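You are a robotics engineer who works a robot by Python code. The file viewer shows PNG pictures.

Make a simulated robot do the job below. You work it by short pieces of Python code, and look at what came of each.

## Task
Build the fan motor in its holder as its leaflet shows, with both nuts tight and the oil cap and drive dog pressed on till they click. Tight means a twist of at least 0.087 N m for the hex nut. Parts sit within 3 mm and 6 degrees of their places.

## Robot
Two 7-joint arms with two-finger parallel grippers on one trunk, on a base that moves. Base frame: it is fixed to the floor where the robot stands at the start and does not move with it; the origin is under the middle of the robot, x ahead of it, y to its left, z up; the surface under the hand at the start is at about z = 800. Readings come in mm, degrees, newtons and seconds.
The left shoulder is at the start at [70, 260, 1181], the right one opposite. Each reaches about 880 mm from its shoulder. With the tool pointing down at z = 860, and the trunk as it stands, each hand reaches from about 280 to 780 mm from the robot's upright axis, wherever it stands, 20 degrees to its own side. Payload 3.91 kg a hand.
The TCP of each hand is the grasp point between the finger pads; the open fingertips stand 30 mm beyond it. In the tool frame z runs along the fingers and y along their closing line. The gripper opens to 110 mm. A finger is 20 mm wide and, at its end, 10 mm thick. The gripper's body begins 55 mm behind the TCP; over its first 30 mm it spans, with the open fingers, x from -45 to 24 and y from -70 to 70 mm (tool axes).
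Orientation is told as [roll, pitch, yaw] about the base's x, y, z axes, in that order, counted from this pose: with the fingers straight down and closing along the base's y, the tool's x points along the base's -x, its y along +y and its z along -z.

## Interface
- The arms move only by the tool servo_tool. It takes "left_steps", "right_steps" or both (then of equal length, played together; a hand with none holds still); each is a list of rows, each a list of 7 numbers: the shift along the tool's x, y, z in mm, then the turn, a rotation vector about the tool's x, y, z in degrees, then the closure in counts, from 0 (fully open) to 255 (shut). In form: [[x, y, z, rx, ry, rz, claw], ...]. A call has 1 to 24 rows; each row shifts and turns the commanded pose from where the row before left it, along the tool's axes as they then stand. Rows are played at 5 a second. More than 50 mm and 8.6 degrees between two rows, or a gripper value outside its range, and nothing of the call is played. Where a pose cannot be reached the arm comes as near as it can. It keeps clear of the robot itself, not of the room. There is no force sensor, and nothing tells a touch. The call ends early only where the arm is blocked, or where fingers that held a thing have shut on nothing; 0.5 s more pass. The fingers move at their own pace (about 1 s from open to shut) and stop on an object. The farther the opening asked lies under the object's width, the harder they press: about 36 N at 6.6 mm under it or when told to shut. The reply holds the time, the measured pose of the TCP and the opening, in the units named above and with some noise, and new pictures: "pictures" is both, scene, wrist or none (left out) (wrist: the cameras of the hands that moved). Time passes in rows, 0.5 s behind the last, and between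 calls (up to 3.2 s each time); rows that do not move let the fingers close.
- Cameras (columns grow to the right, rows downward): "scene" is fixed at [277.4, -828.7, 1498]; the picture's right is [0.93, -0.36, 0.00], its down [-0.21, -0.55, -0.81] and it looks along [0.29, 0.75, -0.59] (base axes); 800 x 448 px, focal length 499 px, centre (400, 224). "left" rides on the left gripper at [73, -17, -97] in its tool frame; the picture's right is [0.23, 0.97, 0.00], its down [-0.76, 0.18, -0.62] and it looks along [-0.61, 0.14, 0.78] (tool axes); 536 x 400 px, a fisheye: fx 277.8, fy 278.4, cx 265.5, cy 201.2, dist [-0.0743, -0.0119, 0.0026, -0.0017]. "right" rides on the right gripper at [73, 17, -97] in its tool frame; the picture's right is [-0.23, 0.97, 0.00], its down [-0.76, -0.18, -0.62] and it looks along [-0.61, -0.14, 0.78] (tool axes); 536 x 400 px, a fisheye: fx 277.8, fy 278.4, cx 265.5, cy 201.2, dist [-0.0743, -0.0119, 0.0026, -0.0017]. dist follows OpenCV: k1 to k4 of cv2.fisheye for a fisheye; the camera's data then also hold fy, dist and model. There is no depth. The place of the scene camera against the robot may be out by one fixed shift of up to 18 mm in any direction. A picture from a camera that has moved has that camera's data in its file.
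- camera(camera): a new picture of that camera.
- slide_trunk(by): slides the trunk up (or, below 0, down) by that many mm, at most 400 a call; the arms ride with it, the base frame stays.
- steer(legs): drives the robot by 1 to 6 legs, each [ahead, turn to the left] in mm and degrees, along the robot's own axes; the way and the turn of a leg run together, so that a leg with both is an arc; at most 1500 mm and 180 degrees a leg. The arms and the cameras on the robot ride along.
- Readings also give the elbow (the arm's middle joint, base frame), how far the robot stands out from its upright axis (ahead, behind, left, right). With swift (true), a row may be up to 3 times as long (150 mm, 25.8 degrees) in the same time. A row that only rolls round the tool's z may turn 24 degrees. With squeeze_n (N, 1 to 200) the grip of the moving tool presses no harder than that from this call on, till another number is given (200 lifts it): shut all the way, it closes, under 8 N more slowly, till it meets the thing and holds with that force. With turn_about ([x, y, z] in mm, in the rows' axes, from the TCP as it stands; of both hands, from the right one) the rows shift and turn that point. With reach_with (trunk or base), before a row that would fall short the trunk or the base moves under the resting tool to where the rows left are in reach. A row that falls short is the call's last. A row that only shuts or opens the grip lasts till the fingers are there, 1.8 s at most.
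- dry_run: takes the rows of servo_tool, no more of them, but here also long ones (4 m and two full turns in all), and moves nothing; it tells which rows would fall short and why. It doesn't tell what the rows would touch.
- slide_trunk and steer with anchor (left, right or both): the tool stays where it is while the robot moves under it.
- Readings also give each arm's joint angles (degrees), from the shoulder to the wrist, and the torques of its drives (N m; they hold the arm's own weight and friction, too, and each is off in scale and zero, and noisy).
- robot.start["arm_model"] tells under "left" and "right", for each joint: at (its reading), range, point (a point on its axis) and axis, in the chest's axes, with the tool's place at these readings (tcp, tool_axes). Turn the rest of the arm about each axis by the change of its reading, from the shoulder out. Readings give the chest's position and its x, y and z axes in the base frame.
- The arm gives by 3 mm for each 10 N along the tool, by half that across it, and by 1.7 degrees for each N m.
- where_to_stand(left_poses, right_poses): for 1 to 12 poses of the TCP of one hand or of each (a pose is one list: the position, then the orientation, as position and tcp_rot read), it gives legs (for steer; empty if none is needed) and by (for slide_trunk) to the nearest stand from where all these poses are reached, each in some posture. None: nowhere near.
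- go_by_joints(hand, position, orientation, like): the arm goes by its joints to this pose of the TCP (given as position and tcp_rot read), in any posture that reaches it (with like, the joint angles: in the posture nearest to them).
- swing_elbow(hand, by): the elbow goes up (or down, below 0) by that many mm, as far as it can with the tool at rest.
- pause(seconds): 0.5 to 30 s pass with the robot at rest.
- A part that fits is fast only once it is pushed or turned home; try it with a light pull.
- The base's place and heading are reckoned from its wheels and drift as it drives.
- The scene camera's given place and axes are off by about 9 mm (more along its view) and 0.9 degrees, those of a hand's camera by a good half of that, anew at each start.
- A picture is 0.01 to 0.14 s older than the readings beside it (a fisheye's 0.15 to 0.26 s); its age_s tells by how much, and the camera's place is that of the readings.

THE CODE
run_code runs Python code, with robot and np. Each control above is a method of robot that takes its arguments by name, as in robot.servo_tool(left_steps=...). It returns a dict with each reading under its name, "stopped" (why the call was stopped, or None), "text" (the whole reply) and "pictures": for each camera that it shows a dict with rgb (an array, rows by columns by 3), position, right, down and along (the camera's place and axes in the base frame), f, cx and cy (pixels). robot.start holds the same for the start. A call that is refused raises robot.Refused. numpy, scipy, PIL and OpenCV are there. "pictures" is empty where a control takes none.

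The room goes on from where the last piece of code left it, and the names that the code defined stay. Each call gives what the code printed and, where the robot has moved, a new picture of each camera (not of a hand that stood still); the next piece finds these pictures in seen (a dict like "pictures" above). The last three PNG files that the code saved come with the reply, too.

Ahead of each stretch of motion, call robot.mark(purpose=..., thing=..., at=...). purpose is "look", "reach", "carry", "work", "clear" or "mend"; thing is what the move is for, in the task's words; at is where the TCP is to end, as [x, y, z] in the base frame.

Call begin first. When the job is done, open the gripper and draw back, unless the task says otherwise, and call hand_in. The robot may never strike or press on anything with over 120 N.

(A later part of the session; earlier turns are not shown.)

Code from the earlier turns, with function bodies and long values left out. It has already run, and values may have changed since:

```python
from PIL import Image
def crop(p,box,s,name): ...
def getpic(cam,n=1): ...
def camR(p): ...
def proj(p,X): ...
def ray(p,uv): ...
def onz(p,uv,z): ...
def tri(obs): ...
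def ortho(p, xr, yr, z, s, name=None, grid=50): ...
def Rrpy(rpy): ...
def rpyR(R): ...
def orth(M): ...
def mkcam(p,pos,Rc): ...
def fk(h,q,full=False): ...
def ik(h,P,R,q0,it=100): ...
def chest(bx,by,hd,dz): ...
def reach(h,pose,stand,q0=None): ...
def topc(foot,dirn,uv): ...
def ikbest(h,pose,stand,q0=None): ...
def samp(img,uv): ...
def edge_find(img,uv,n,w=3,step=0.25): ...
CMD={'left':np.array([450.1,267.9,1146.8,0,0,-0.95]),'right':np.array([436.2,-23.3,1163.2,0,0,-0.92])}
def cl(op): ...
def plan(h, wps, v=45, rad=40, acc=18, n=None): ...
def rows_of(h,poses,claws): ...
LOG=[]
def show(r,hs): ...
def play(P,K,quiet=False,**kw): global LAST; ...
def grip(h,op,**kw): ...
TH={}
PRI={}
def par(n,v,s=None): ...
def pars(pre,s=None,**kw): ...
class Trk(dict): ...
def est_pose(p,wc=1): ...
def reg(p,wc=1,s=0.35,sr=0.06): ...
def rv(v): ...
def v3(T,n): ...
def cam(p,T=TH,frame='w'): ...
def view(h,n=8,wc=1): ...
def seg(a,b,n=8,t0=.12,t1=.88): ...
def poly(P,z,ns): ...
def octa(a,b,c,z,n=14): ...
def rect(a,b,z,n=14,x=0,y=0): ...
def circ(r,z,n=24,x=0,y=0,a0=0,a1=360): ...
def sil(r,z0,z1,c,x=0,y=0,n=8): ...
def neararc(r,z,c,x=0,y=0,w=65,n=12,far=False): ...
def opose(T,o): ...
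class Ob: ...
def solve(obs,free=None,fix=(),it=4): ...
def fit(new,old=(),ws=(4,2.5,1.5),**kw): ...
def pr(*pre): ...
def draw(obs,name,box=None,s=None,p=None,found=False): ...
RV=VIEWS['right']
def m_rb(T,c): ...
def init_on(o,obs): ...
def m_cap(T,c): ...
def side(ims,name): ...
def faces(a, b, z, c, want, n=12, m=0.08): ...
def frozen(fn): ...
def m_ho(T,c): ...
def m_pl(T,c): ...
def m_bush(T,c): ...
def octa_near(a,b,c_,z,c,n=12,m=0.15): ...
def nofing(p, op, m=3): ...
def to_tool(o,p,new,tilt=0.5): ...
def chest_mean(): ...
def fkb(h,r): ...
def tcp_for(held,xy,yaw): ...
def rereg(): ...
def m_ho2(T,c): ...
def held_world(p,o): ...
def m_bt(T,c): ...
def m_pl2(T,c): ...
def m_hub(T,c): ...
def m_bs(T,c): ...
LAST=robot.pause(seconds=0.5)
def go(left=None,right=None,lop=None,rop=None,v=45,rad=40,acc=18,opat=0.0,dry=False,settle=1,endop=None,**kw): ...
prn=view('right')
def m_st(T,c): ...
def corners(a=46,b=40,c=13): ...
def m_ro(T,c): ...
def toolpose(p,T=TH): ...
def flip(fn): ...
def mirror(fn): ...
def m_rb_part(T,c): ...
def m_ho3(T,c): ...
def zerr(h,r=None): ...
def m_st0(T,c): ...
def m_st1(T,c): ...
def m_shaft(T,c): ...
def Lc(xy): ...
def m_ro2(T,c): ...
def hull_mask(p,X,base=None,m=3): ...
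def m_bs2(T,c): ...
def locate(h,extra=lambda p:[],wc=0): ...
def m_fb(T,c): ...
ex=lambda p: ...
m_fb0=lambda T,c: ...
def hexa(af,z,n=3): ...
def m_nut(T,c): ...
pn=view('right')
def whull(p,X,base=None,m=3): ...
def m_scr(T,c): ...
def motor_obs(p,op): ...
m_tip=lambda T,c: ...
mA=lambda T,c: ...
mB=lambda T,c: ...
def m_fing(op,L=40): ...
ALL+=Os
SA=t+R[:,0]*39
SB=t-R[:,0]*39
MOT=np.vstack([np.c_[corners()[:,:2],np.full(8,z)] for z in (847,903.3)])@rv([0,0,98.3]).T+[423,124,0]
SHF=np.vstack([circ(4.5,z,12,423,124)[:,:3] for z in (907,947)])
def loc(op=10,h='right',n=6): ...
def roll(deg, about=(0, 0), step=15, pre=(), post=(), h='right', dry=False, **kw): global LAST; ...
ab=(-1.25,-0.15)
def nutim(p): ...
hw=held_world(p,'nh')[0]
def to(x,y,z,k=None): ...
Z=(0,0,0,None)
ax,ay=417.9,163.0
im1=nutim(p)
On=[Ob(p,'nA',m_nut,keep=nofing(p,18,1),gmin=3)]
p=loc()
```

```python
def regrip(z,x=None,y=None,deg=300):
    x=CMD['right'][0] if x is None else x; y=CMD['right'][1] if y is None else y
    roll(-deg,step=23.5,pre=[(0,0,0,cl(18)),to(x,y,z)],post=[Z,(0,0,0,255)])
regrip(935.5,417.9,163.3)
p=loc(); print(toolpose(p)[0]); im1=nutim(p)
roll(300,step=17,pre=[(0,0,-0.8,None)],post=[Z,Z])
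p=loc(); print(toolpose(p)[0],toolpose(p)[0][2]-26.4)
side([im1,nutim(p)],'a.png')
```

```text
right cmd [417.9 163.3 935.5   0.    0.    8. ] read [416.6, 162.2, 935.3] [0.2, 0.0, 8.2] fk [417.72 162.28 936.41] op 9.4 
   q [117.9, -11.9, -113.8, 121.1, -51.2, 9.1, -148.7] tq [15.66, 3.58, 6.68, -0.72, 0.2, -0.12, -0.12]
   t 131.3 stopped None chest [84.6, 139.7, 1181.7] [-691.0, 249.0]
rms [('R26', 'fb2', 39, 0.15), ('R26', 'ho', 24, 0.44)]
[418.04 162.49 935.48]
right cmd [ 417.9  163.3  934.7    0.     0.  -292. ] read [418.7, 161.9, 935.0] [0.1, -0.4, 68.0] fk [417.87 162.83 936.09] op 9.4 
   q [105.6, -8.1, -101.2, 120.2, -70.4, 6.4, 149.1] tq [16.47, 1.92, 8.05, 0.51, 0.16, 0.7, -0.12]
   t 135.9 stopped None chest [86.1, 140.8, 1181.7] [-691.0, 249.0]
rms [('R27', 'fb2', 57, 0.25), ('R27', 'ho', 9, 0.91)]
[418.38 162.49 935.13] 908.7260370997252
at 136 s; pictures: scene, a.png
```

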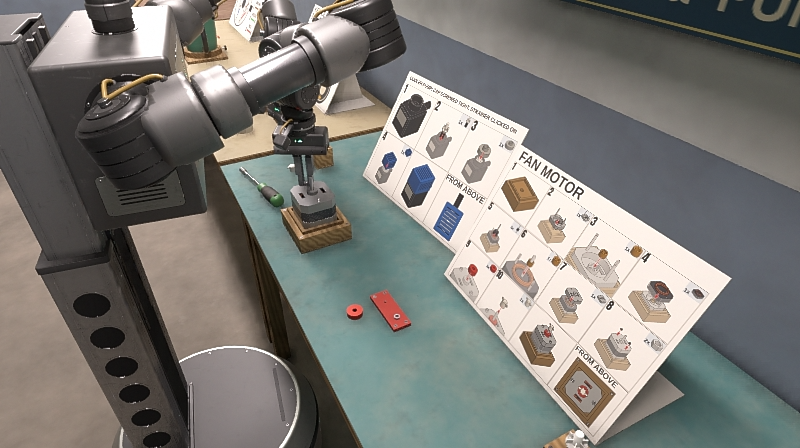

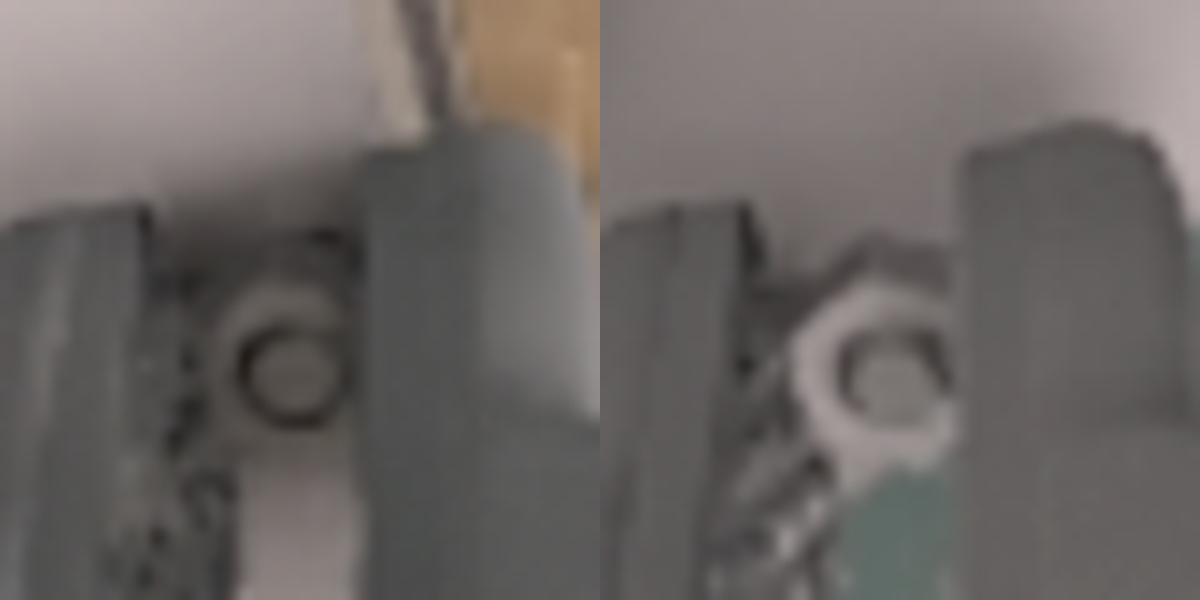

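```python
regrip(935.7,418.0,163.2)
p=loc(); print(toolpose(p)[0]); ims=[]
for i in range(4):
    roll(75,step=13,pre=[(0,0,-0.6,None)] if i==0 else [])
    p=loc(); ims.append(nutim(p).resize((400,400)))
    if LAST['right_opening']>9.75 or abs(LAST['right_joint torques'][6]+0.1)>0.12: break
side(ims,'a.png')
```

```text
right cmd [418.  163.2 935.7   0.    0.    8. ] read [418.4, 161.6, 935.5] [0.1, -0.1, 8.1] fk [417.86 162.39 936.41] op 9.4 
   q [117.8, -11.9, -113.7, 121.0, -51.4, 9.2, -148.7] tq [15.64, 2.93, 7.31, -0.31, 0.72, 0.07, -0.05]
   t 140.6 stopped None chest [86.3, 140.4, 1181.7] [-691.0, 249.0]
rms [('R28', 'fb2', 39, 0.23), ('R28', 'ho', 23, 0.47)]
[417.98 162.49 935.32]
right cmd [418.  163.2 935.1   0.    0.  -67. ] read [418.5, 161.9, 935.3] [0.0, -0.1, -67.0] fk [417.71 162.94 936.37] op 9.3 
   q [114.6, -10.8, -110.4, 120.5, -56.6, 9.0, -74.4] tq [16.19, 3.25, 6.64, -0.77, 0.18, 0.11, -0.06]
   t 142.4 stopped None chest [85.8, 140.4, 1181.2] [-691.0, 249.0]
rms [('R29', 'fb2', 11, 0.59), ('R29', 'ho', 13, 0.58)]
right cmd [ 418.   163.2  935.1    0.     0.  -142. ] read [418.6, 161.7, 935.1] [0.0, 0.3, -142.1] fk [418.11 162.19 935.38] op 9.3 
   q [111.0, -9.6, -106.9, 120.5, -62.2, 7.7, 0.2] tq [15.57, 2.74, 6.64, 0.26, -0.5, 0.28, -0.08]
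   t 144.0 stopped None chest [86.1, 140.8, 1181.9] [-691.0, 249.0]
rms [('R30', 'fb2', 15, 0.45), ('R30', 'ho', 16, 0.73)]
right cmd [ 418.   163.2  935.1    0.     0.  -217. ] read [418.3, 161.7, 935.0] [0.0, 0.2, 142.9] fk [417.45 162.78 935.52] op 9.4 
   q [108.5, -9.2, -104.2, 120.2, -66.4, 7.3, 74.8] tq [17.07, 1.59, 8.62, -0.05, 0.68, 0.08, -0.04]
   t 145.8 stopped None chest [86.3, 140.4, 1181.6] [-691.0, 249.0]
rms [('R31', 'fb2', 55, 0.25), ('R31', 'ho', 34, 0.4)]
right cmd [ 418.   163.2  935.1    0.     0.  -292. ] read [417.5, 161.8, 934.1] [0.1, 0.1, 67.9] fk [417.55 162.61 935.89] op 9.3 
   q [106.1, -8.5, -101.7, 120.0, -70.0, 6.9, 149.3] tq [18.63, 2.76, 9.36, -0.43, -0.04, -0.04, -0.13]
   t 148.2 stopped None chest [86.0, 140.5, 1181.3] [-691.0, 249.0]
rms [('R32', 'fb2', 57, 0.23), ('R32', 'ho', 20, 0.79)]
at 148 s; pictures: scene, a.png
```

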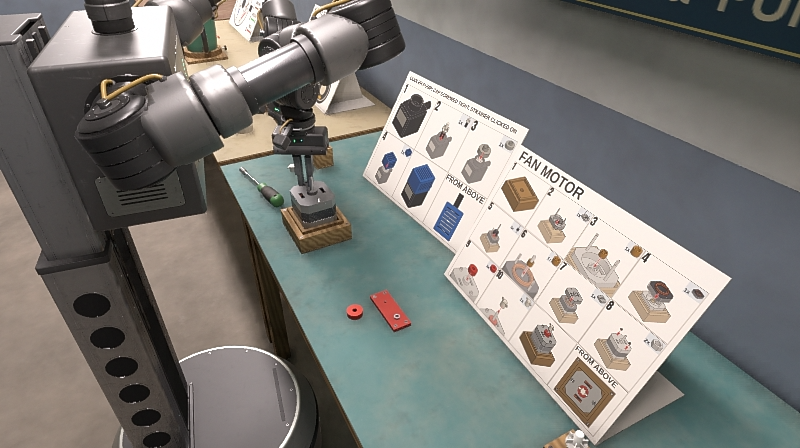

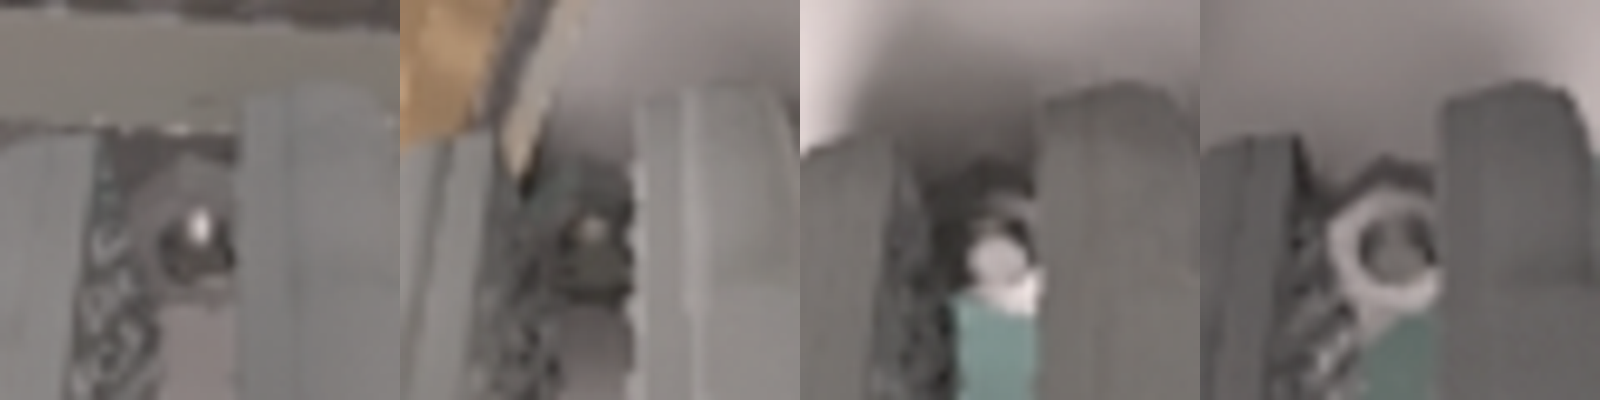

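```python
print(toolpose(p)[0])
regrip(935.2,418.0,163.0)
p=loc(); print(toolpose(p)[0]); ims=[]
for i in range(6):
    roll(45,step=12,pre=[(0,0,-0.5,None)] if i==0 else [])
    p=view('right',4); ims.append(nutim(p).resize((300,300)))
    if LAST['right_opening']>9.7 or abs(LAST['right_joint torques'][6]+0.09)>0.11: break
side(ims,'a.png')
```

```text
[417.74 162.25 934.88]
right cmd [418.  163.  935.2   0.    0.    8. ] read [415.7, 163.6, 936.6] [0.1, -0.1, 7.9] fk [416.62 162.95 937.64] op 9.3 
   q [117.9, -11.9, -113.4, 121.2, -51.5, 9.2, -148.4] tq [15.89, 4.2, 6.27, 0.28, -0.26, 0.36, -0.05]
   t 153.4 stopped None chest [84.8, 140.8, 1180.9] [-691.0, 249.0]
rms [('R33', 'fb2', 39, 0.19), ('R33', 'ho', 23, 0.5)]
[417.09 162.72 936.75]
right cmd [418.  163.  934.7   0.    0.  -37. ] read [415.7, 163.9, 936.5] [0.1, -0.1, -36.9] fk [416.95 162.77 937.25] op 9.3 
   q [115.4, -11.0, -110.9, 121.0, -55.6, 8.7, -104.0] tq [14.52, 3.94, 5.36, 0.27, -0.57, 0.22, -0.07]
   t 154.9 stopped None chest [84.4, 140.8, 1180.9] [-691.0, 249.0]
right cmd [418.  163.  934.7   0.    0.  -82. ] read [416.1, 163.9, 936.4] [0.1, 0.1, -81.9] fk [417.38 162.38 937.52] op 9.3 
   q [114.0, -10.3, -109.5, 120.9, -57.7, 8.5, -59.4] tq [16.22, 4.45, 5.92, -0.26, -1.0, 0.08, -0.1]
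   t 156.0 stopped None chest [84.5, 141.0, 1180.6] [-691.0, 249.0]
right cmd [ 418.   163.   934.7    0.     0.  -127. ] read [417.8, 162.9, 936.2] [-0.4, 0.2, -127.0] fk [417.75 162.42 936.86] op 9.3 
   q [111.9, -9.5, -107.6, 120.6, -60.6, 8.2, -15.0] tq [16.15, 3.35, 6.05, -0.28, -1.16, 0.25, -0.1]
   t 157.2 stopped None chest [84.7, 140.6, 1180.5] [-691.0, 249.0]
right cmd [ 418.   163.   934.7    0.     0.  -172. ] read [417.8, 162.6, 936.1] [-0.4, 0.0, -172.1] fk [417.36 162.33 935.83] op 9.3 
   q [109.9, -9.1, -105.7, 120.5, -63.7, 7.6, 29.9] tq [15.76, 2.57, 6.63, 0.17, -0.62, 0.45, -0.08]
   t 158.4 stopped None chest [85.0, 140.4, 1180.8] [-691.0, 249.0]
right cmd [ 418.   163.   934.7    0.     0.  -217. ] read [417.7, 162.5, 936.0] [-0.2, 0.0, 142.8] fk [417.95 162.36 936.33] op 9.3 
   q [108.4, -8.8, -104.0, 120.3, -66.4, 7.3, 74.6] tq [16.86, 3.27, 8.14, -0.64, -0.12, -0.13, -0.03]
   t 159.6 stopped None chest [84.9, 140.2, 1180.5] [-691.0, 249.0]
right cmd [ 418.   163.   934.7    0.     0.  -262. ] read [417.1, 161.7, 936.6] [-0.1, 0.0, 98.1] fk [417.42 161.42 936.04] op 9.4 
   q [106.9, -8.4, -102.5, 120.4, -68.7, 6.9, 119.3] tq [16.0, 2.88, 6.96, 0.03, -0.45, 0.25, 0.09]
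   t 160.9 stopped None chest [85.1, 140.3, 1180.4] [-691.0, 249.0]
at 161 s; pictures: scene, right, a.png
```

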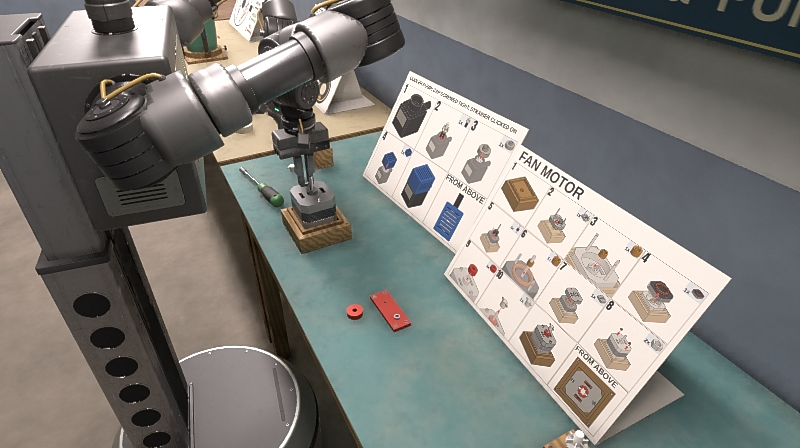

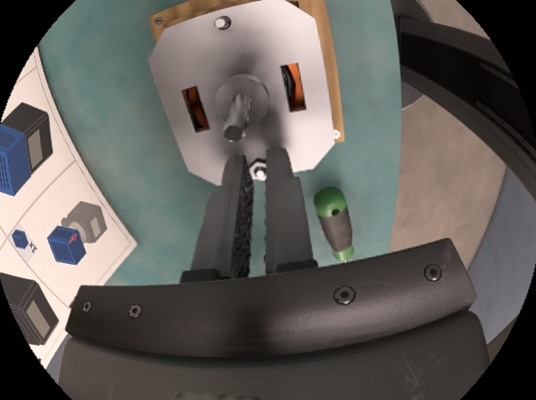

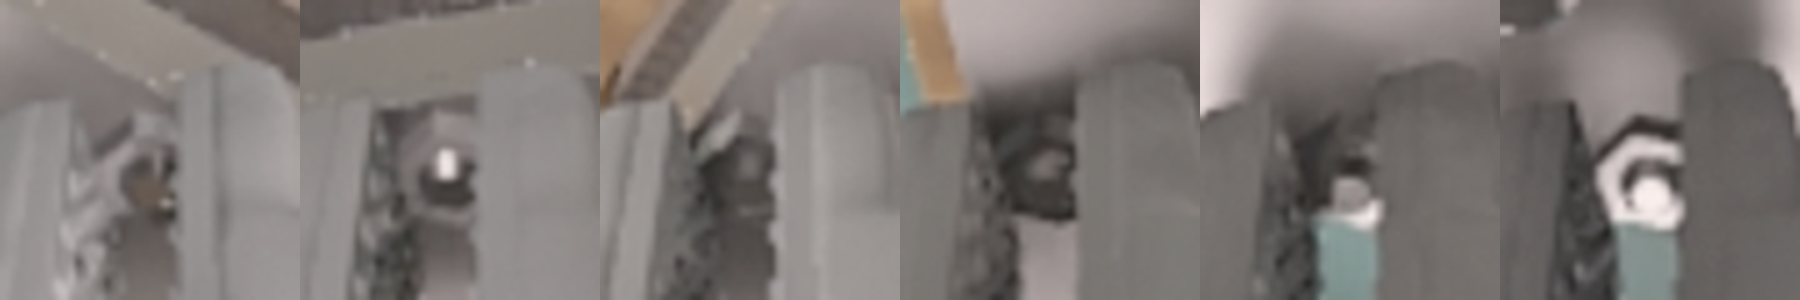

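```python
base7=[l[1]['right_joint torques'][6] for l in LOG[:-2]]; print(np.mean(base7),np.std(base7))
roll(14,step=5,post=[Z])
print('twist',LAST['right_joint torques'][6]-np.mean(base7))
p=loc(); print(toolpose(p)[0])
side([nutim(p)],'a.png')
```

```text
-0.09577464788732393 0.02581963287456708
right cmd [ 418.   163.   934.7    0.     0.  -276. ] read [416.9, 161.4, 936.7] [-0.1, -0.1, 84.3] fk [417.33 161.73 936.76] op 10.1 
   q [106.3, -8.3, -101.7, 120.3, -69.8, 6.9, 133.1] tq [16.93, 1.74, 8.2, -0.76, -0.02, -0.07, -0.01]
   t 161.8 stopped None chest [84.9, 140.3, 1180.3] [-691.0, 249.0]
twist 0.08577464788732393
rms [('R40', 'fb2', 44, 0.75), ('R40', 'ho', 18, 0.6)]
[418.74 161.19 935.99]
at 162 s; pictures: scene, right, a.png
```

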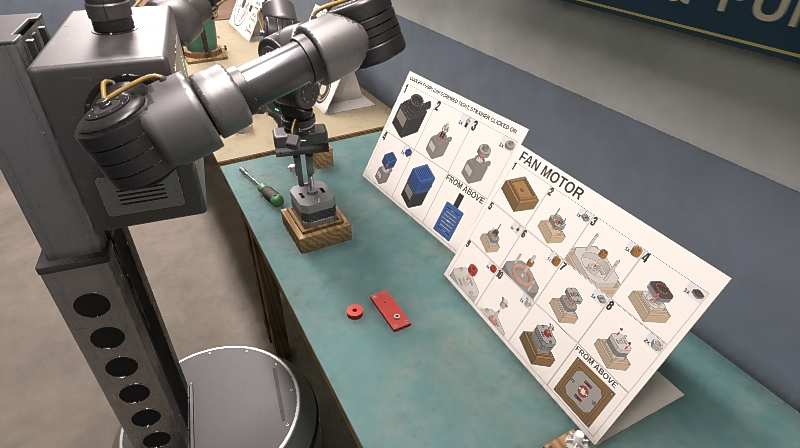

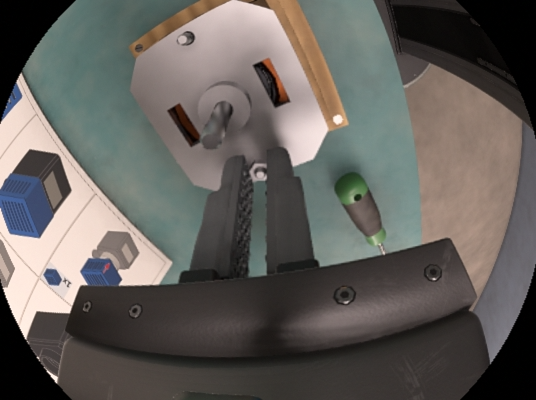

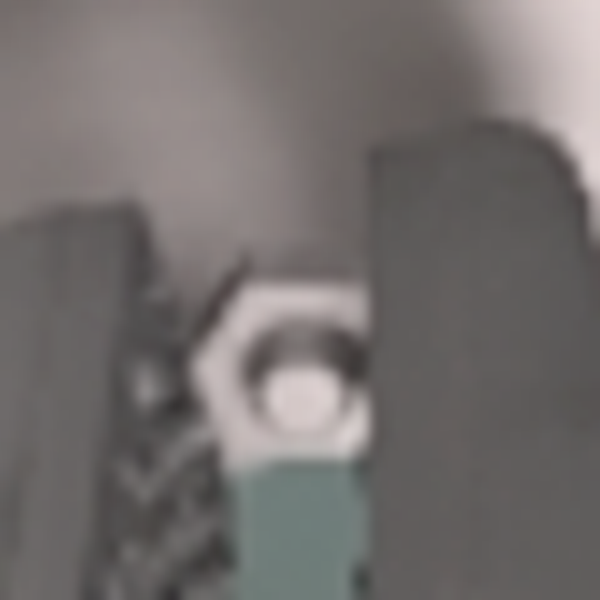

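```python
x,y=CMD['right'][:2]
robot.mark(purpose="clear",thing="first hex nut",at=[x,y,1000])
play({'right':[CMD['right'].copy()]*2},{'right':[cl(20)]*2},quiet=True)
ny=TH['n2.a']-150; nx_,ny_=TH['n2.x'],TH['n2.y']
W=[[x,y,975,-276],[x+5,y-15,1003,-262],[nx_,ny_,930,ny],[nx_,ny_,849,ny]]
go(right=W,rad=[12,20,50,0],dry=True)
robot.mark(purpose="reach",thing="second hex nut",at=[nx_,ny_,838])
go(right=W,rad=[12,20,50,0],acc=14,v=47,settle=2)
p=view('right',wc=0); p['wc']=0; pn4=p
pars('pin.',x=498.3,y=-199.0,z=811.5); par('pin.r',1.6,0.3)
m_pin=lambda T,c:circ(T['pin.r'],0,10)
O=[Ob(p,'n2',m_nut),Ob(p,'cap',m_cap),Ob(p,'pl',m_pl2,keep=nofing(p,20)),Ob(p,'pin',m_pin),Ob(pn,'pin',m_pin),Ob(prn,'pin',m_pin),Ob(pn,'n2',m_nut)]; fit(O,ALL,ws=(3,2,1.5,1.2)); ALL+=O; pr('n2','pin','pl.',p['id']); print(toolpose(p)[0])
to_tool('n2',p,'nh',0); to_tool('pin',p,'pinh',0); pr('nh','pinh')
draw(O,'a.png',box=(215,115,305,205))
```

```text
25 every row is in reach
right cmd [ 499.89 -206.37  849.      0.      0.   -112.69] read [498.7, -206.8, 849.4] [-0.1, 0.2, -112.8] fk [ 498.79 -207.45  850.62] op 20.6 
   q [99.4, 51.0, -119.8, 122.0, -67.4, -6.4, -90.1] tq [15.65, -2.41, 7.59, 1.61, 0.08, -0.06, -0.08]
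   t 169.2 stopped None chest [83.9, 140.1, 1180.0] [-691.0, 249.0]
rms [('R41', 'n2', 40, 0.22), ('R41', 'cap', 32, 0.11), ('R41', 'pl', 32, 0.09), ('R41', 'pin', 8, 0.49), ('R16', 'pin', 10, 0.28), ('R15', 'pin', 10, 0.19), ('R16', 'n2', 40, 0.22)]
n2.x=499.83(0.14) n2.y=-206.16(0.22) n2.a=37.55(1.01) n2.z=811.90(0.35)
pin.x=498.41(0.19) pin.y=-199.69(0.32) pin.z=809.11(0.56) pin.r=1.30(0.06)
pl.x=495.75(0.14) pl.y=-179.21(0.18) pl.z=807.25(0.33) pl.a=97.77(0.08)
R41.dx=-0.01(0.16) R41.dy=-0.77(0.14) R41.dz=-0.19(0.19) R41.rx=-0.03(0.06) R41.ry=0.00(0.05) R41.rz=0.01(0.05)
[ 498.97 -208.    849.49]
nh.x=-1.90(0.07) nh.y=0.15(0.10) nh.z=-37.60(-1.00) nh.a=150.27(-1.00)
pinh.x=-7.31(-1.00) pinh.y=-3.65(-1.00) pinh.z=-40.41(-1.00)
at 169 s; pictures: scene, right, a.png
```

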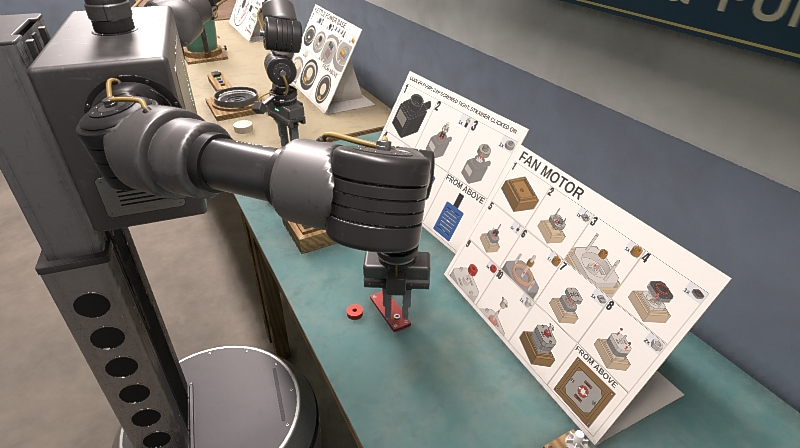

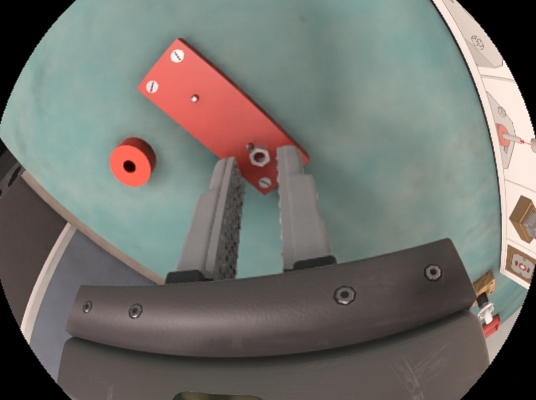

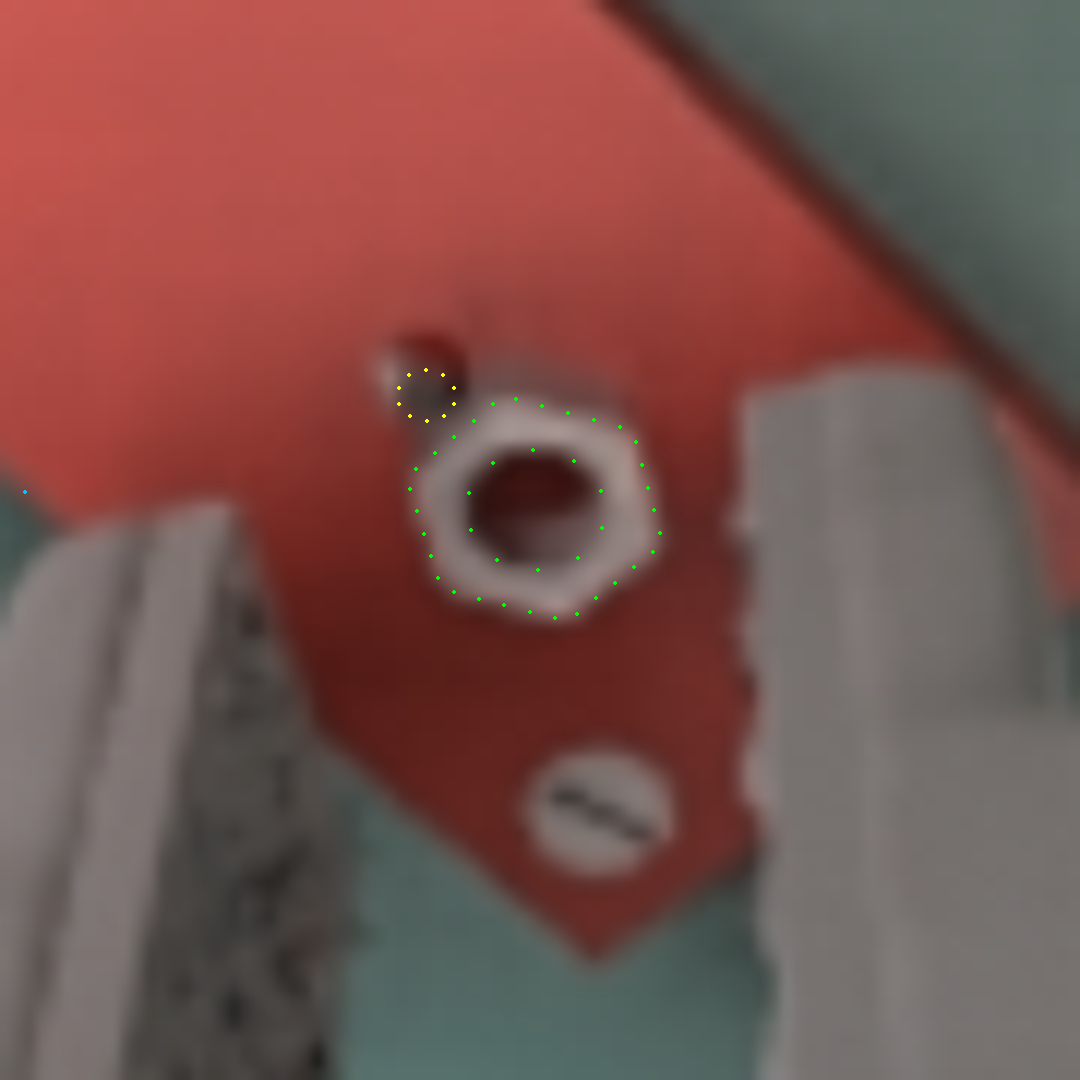

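```python
ny=-103.7; x,y=499.9,-205.1
go(right=[[x,y,843,ny],[x,y,838.0,ny]],v=12,rad=2,acc=12,settle=2)
p=view('right',wc=0); p['wc']=0
O=[Ob(p,'n2',m_nut),Ob(p,'cap',m_cap),Ob(p,'pl',m_pl2,keep=nofing(p,20))]; fit(O,ALL,ws=(3,2,1.5)); ALL+=O; to_tool('n2',p,'nh',0); to_tool('pin',p,'pinh',0); pr('nh','pinh'); print(toolpose(p)[0])
if abs(TH['nh.x'])<1.3 and abs(TH['nh.y'])<0.6 and -27.2<TH['nh.z']<-26.0:
    grip('right',0,squeeze_n=18)
    p=view('right',wc=0); p['wc']=0; pn5=p
draw([Ob(p,'nh',m_nut,'t')],'a.png',box=(225,135,305,215))
```

```text
right cmd [ 499.9 -205.1  838.     0.     0.  -103.7] read [500.1, -206.9, 838.6] [0.0, 0.0, -103.7] fk [ 499.72 -206.85  838.81] op 20.6 
   q [97.7, 50.4, -120.1, 120.9, -66.5, -7.8, -99.6] tq [15.03, -1.88, 6.96, 1.39, 0.16, 0.14, -0.12]
   t 170.9 stopped None chest [83.9, 140.1, 1180.0] [-691.0, 249.0]
rms [('R42', 'n2', 40, 0.29), ('R42', 'cap', 32, 0.09), ('R42', 'pl', 31, 0.09)]
nh.x=-0.31(0.07) nh.y=-0.43(0.10) nh.z=-26.50(-1.00) nh.a=141.62(-1.00)
pinh.x=-6.26(-1.00) pinh.y=-3.35(-1.00) pinh.z=-29.30(-1.00)
[ 500.16 -206.58  838.49]
right cmd [ 499.9 -205.1  838.     0.     0.  -103.7] read [499.7, -206.4, 837.7] [0.0, 0.0, -103.7] fk [ 498.51 -206.64  838.87] op 9.3 
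   q [97.7, 50.4, -120.1, 121.1, -66.6, -7.8, -99.4] tq [15.93, -1.32, 7.58, 1.49, 0.15, -0.09, -0.14]
   t 172.1 stopped None chest [84.1, 140.0, 1180.0] [-691.0, 249.0]
at 172 s; pictures: scene, right, a.png
```

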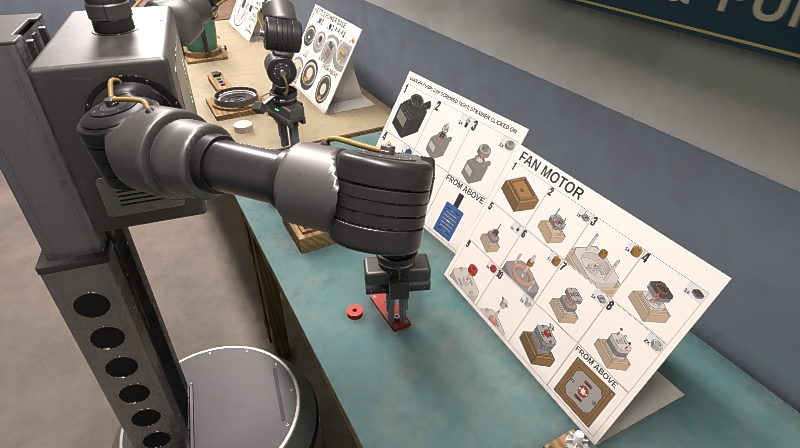

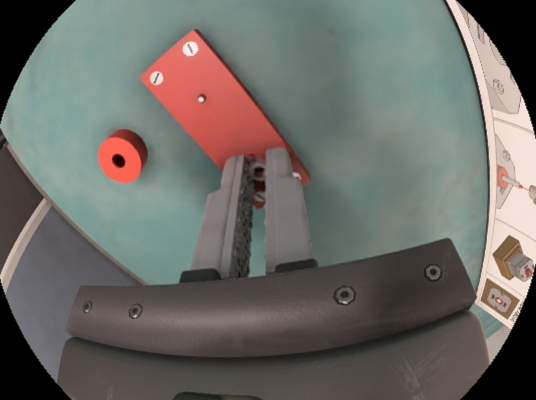

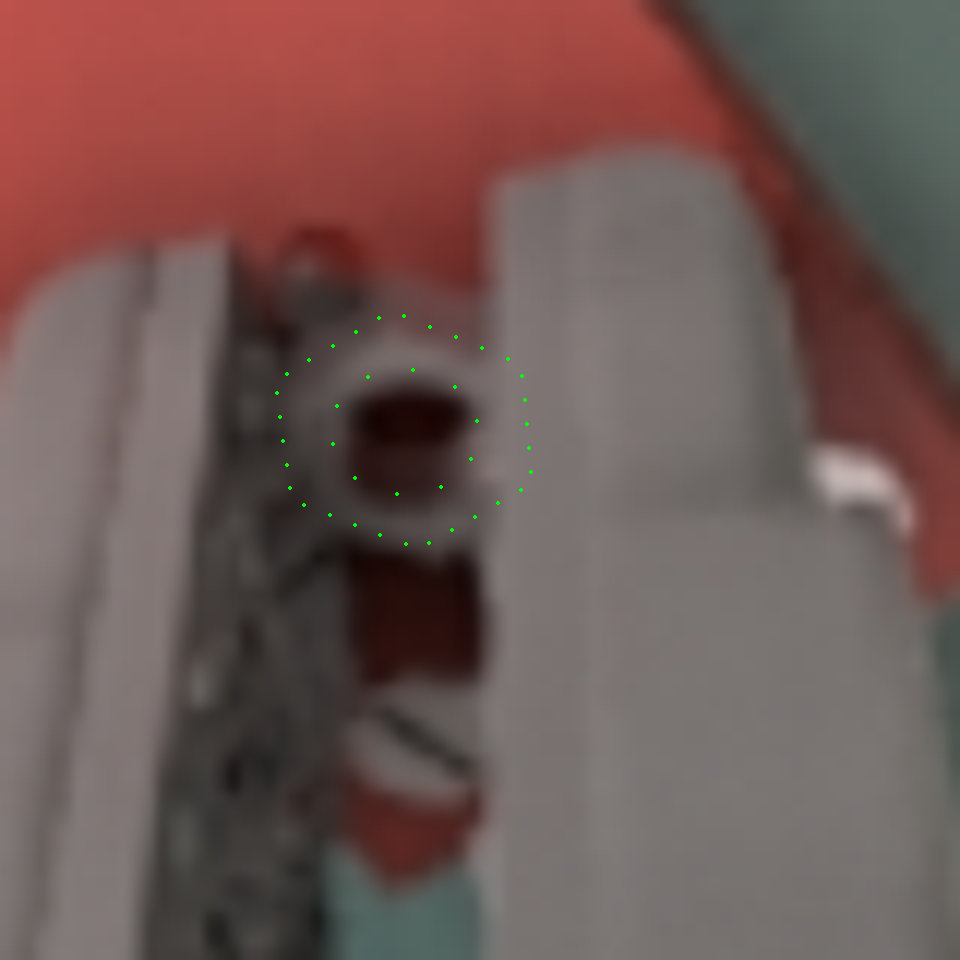

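```python
TH.update({'nh.x':0.5,'nh.y':-0.2,'nh.a':150}); PRI['nh.a']=(150,1)
Oh=[Ob(pn5,'nh',m_nut,'t',keep=nofing(pn5,10,0),gmin=4)]; fit(Oh,free=['nh.x','nh.y'],ws=(1.5,1.2)); pr('nh')
xy=tcp_for('nh',SB,8)+[0.5,0.3]
W=[[x,y,860,ny],[x-10,y+50,985,ny+35],[xy[0],xy[1],990,8],[xy[0],xy[1],955,8]]
go(right=W,rad=[10,70,17,0],dry=True)
robot.mark(purpose="carry",thing="second hex nut onto the near stud",at=[SB[0],SB[1],939])
go(right=W,rad=[10,70,17,0],acc=11,settle=2)
pb=view('right',wc=0); pb['wc']=0
pars('fb3.',x=TH['fb2.x'],y=TH['fb2.y'],a=TH['fb2.a']-0.5); par('fb3.z',TH['fb2.z'],0.2)
def motor_obs(p,op):
    k=whull(p,SHF,nofing(p,op))
    return [Ob(p,'fb3',m_fb0,keep=k),Ob(p,'ho',frozen(m_scr),keep=whull(p,MOT,k))]
r40=RV[40]; pars('sB.',x=SB[0]-0.5,y=SB[1]); par('sB.z',SB[2],0.2)
O=motor_obs(pb,10)+motor_obs(r40,10)+[Ob(r40,'sB',m_tip)]
pars(pb['id']+'.d',0.7,x=0,y=0,z=0)
fit(O,ws=(3.5,2,1.5),free=['fb3','sB',pb['id']+'.',r40['id']+'.']); pr('fb2','fb3','sB',pb['id'],r40['id'])
t,R=opose(TH,'fb3'); print('hole B',t-39*R[:,0]); print(held_world(pb,'nh'))
side([draw(O,None,p=pb,box=(170,20,420,260),s=3),draw(O,None,p=r40,box=(110,0,360,240),s=3)],'a.png')
draw([Ob(pb,'nh',m_nut,'t'),Ob(pb,'sB',m_tip),Ob(pb,'sB',lambda T,c:circ(3,-7.2,16))],'b.png',box=(225,125,305,205))
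```

```text
rms [('R43', 'nh', 19, 0.43)]
nh.x=0.54(0.08) nh.y=-0.16(0.11) nh.z=-26.50(-1.00) nh.a=150.00(-1.00)
18 every row is in reach
right cmd [428.54  86.   955.     0.     0.     8.  ] read [428.5, 85.7, 955.7] [0.0, 0.0, 7.7] fk [427.38  85.   955.22] op 9.3 
   q [111.8, 3.0, -105.5, 131.0, -65.3, 7.4, -152.1] tq [16.87, 1.47, 7.23, 0.0, 0.13, 0.0, -0.07]
   t 176.6 stopped None chest [85.1, 139.8, 1182.1] [-691.0, 249.0]
rms [('R44', 'fb3', 50, 0.53), ('R44', 'ho', 30, 0.59), ('R40', 'fb3', 58, 0.18), ('R40', 'ho', 18, 0.54), ('R40', 'sB', 12, 0.1)]
fb2.x=423.07(0.14) fb2.y=123.92(0.16) fb2.z=903.25(0.27) fb2.a=98.40(0.11)
fb3.x=422.85(0.12) fb3.y=123.81(0.11) fb3.a=96.82(0.14) fb3.z=903.36(0.16)
sB.x=427.50(0.18) sB.y=84.97(0.15) sB.z=910.45(0.20)
R44.dx=-0.19(0.15) R44.dy=-0.77(0.14) R44.dz=0.89(0.20) R44.rx=-0.01(0.05) R44.ry=-0.00(0.06) R44.rz=-0.06(0.05)
R40.dx=1.65(0.15) R40.dy=-0.19(0.14) R40.dz=-0.25(0.17) R40.rx=0.01(0.07) R40.ry=0.01(0.07) R40.rz=0.12(0.07)
hole B [427.48  85.08 903.36]
(array([428.5 ,  84.47, 929.74]), np.float64(157.68458412775684), array([-0.,  0.,  1.]))
at 177 s; pictures: scene, right, a.png, b.png
```

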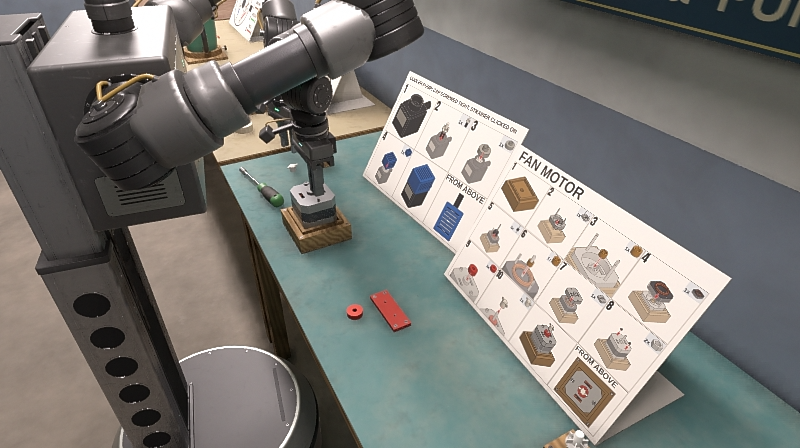

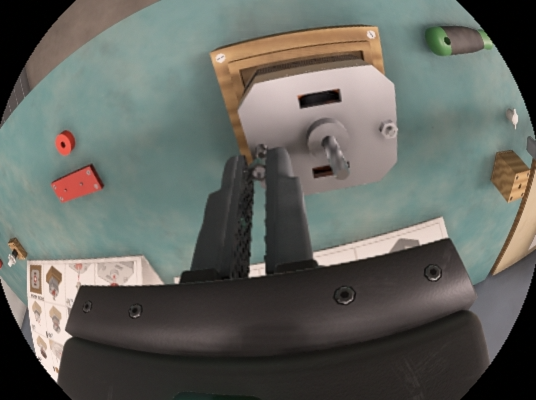

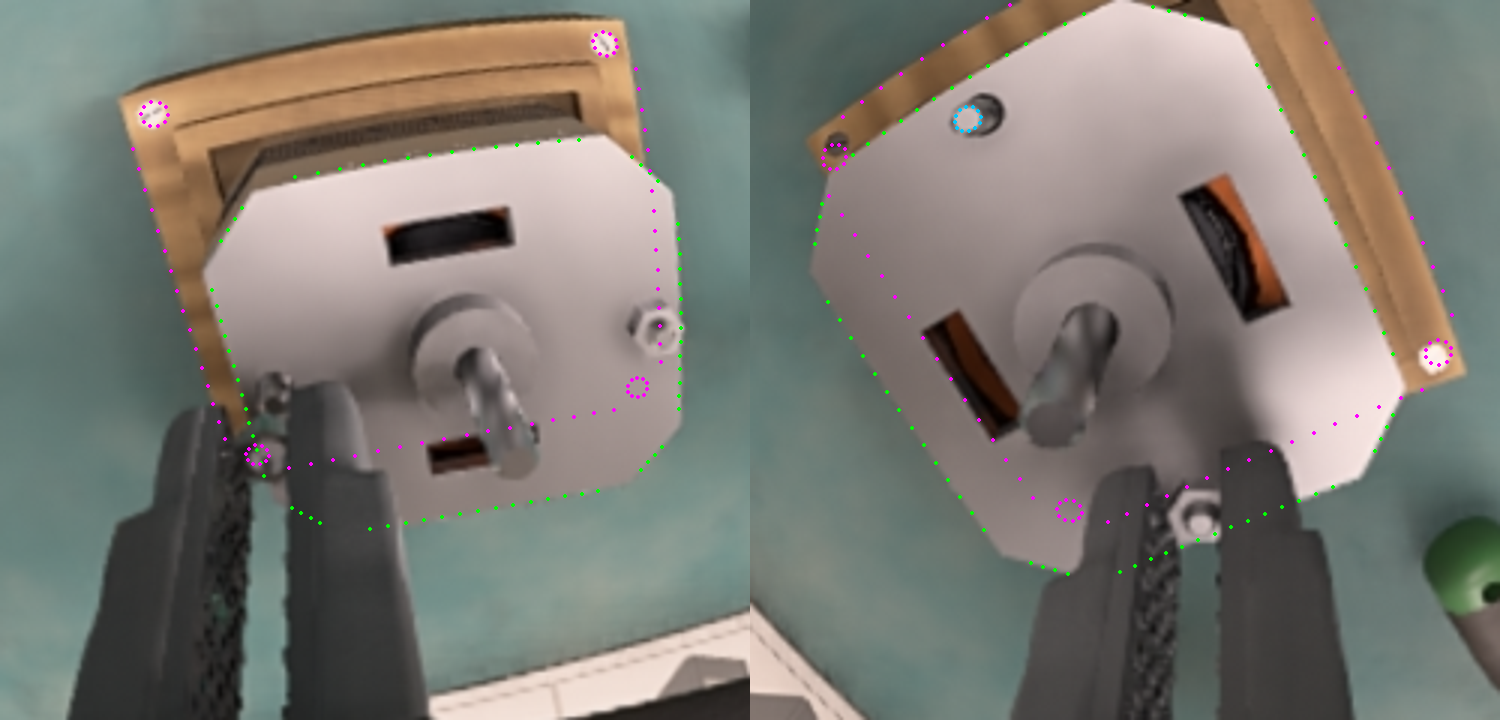

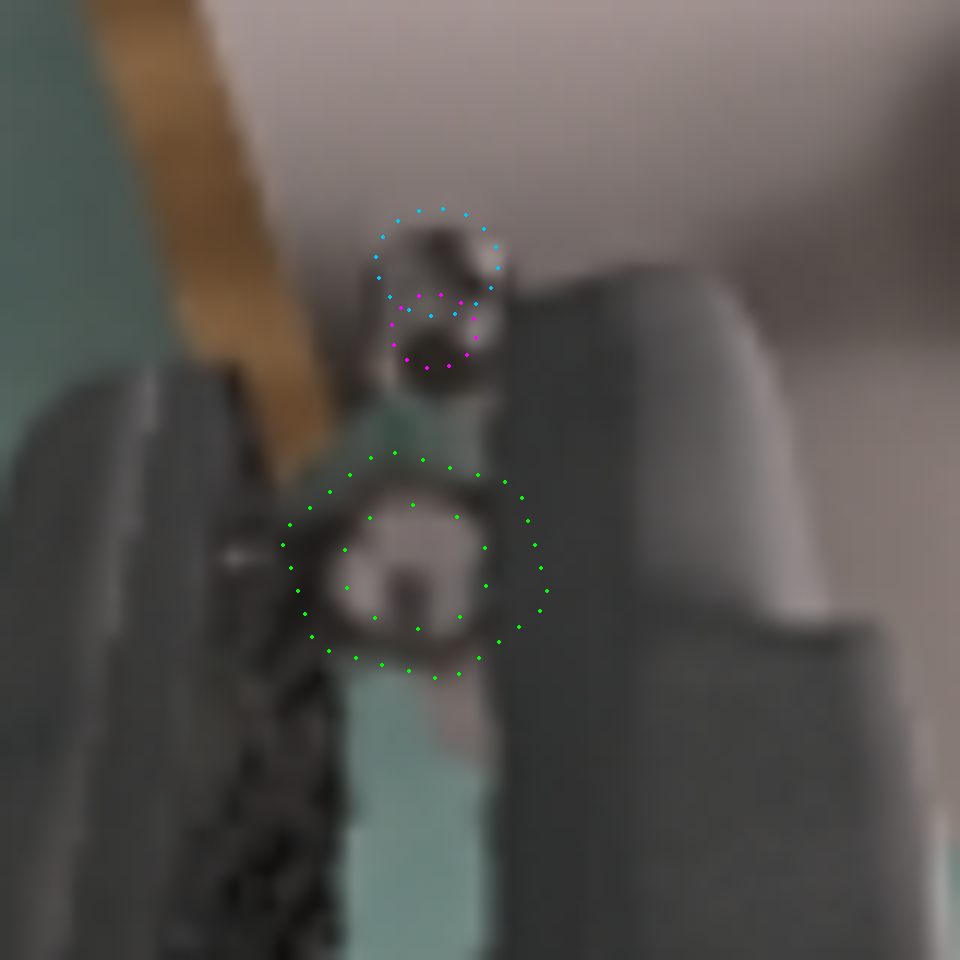

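```python
pars('fb3.',x=TH['fb2.x'],y=TH['fb2.y'],a=TH['fb2.a']); par('fb3.z',TH['fb2.z'],0.2); pars(pb['id']+'.d',0.7,x=0,y=0,z=0); pars(pb['id']+'.r',0.08,x=0,y=0); par(pb['id']+'.rz',0,0.3)
O=motor_obs(pb,10)
fit(O,ws=(3,2,1.5,1.5),free=['fb3',pb['id']+'.']); pr('fb3',pb['id'])
t,R=opose(TH,'fb3'); SB=np.r_[(t-39*R[:,0])[:2],910.46]; print('hole B',SB); TH['sB.x'],TH['sB.y']=SB[:2]; print(held_world(pb,'nh'))
side([draw(O,None,p=pb,box=(170,20,420,260),s=3),draw([Ob(pb,'nh',m_nut,'t'),Ob(pb,'sB',m_tip),Ob(pb,'sB',lambda T,c:circ(3,-7.2,16))],None,box=(225,125,305,205),s=9)],'a.png')
```

```text
rms [('R44', 'fb3', 61, 0.2), ('R44', 'ho', 31, 0.43)]
fb3.x=423.52(0.17) fb3.y=123.53(0.15) fb3.a=98.36(0.18) fb3.z=903.38(0.18)
R44.dx=0.20(0.20) R44.dy=-0.85(0.20) R44.dz=0.58(0.22) R44.rx=-0.01(0.08) R44.ry=0.00(0.07) R44.rz=-0.23(0.10)
hole B [429.19  84.95 910.46]
(array([428.89,  84.38, 929.43]), np.float64(157.5165811166718), array([-0.,  0.,  1.]))
at 177 s; pictures: a.png
```

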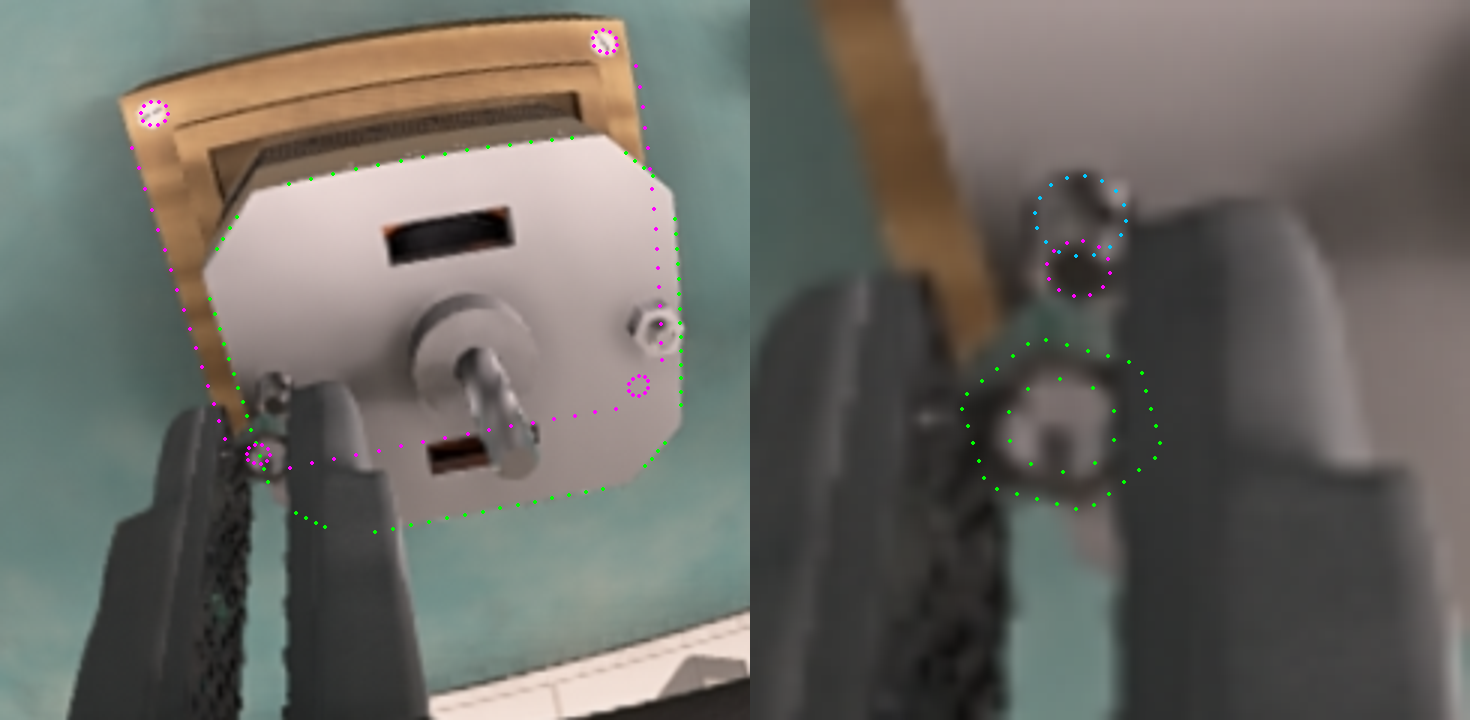

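```python
def loc(op=10,h='right',n=6):
    p=view(h,n=n,wc=0); p['wc']=0; pars(p['id']+'.d',0.7,x=0,y=0,z=0); pars(p['id']+'.r',0.08,x=0,y=0); par(p['id']+'.rz',0,0.5)
    O=motor_obs(p,op); fit(O,ws=(4,2.5,1.5),free=[p['id']+'.']); p['O']=O; return p
TH['nh.y']=-0.35
x,y=CMD['right'][0]-0.1,CMD['right'][1]+0.7
go(right=[[x,y,944,8]],v=5,acc=4,settle=1)
p=loc(); hw=held_world(p,'nh')[0]; e=SB-hw; print(hw,e)
if np.hypot(*e[:2])<1.3:
    x,y=x+0.9*e[0],y+0.9*e[1]
    go(right=[[x,y,942.8,8],[x,y,937.3,8]],v=2,rad=1,acc=2,settle=1); print(zerr('right'))
    p=loc(); hw=held_world(p,'nh')[0]; e=SB-hw; print(hw,e)
side([nutim(p)],'a.png')
```

```text
right cmd [428.44  86.7  944.     0.     0.     8.  ] read [428.4, 85.2, 944.0] [0.1, 0.0, 7.6] fk [428.08  85.24 944.2 ] op 9.3 
   q [110.3, 2.6, -106.5, 130.6, -65.4, 5.6, -152.3] tq [16.57, 0.75, 7.02, -0.06, 0.06, -0.02, -0.1]
   t 177.7 stopped None chest [85.1, 139.7, 1182.1] [-691.0, 249.0]
rms [('R45', 'fb3', 49, 0.17), ('R45', 'ho', 27, 0.46)]
[429.02  84.57 918.83] [ 0.18  0.38 -8.37]
right cmd [428.6   87.04 937.3    0.     0.     8.  ] read [427.9, 85.4, 939.0] [0.0, -0.1, 7.6] fk [428.05  86.06 938.25] op 9.4 
   q [109.5, 2.2, -107.0, 130.3, -65.5, 4.7, -152.5] tq [16.87, 0.53, 7.37, 0.32, 0.77, 0.2, -0.08]
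   t 179.0 stopped None chest [85.3, 139.4, 1182.1] [-691.0, 249.0]
1.3270203060163794
rms [('R46', 'fb3', 49, 0.11), ('R46', 'ho', 28, 0.57)]
[429.69  84.94 912.57] [-0.5   0.01 -2.11]
at 179 s; pictures: scene, right, a.png
```

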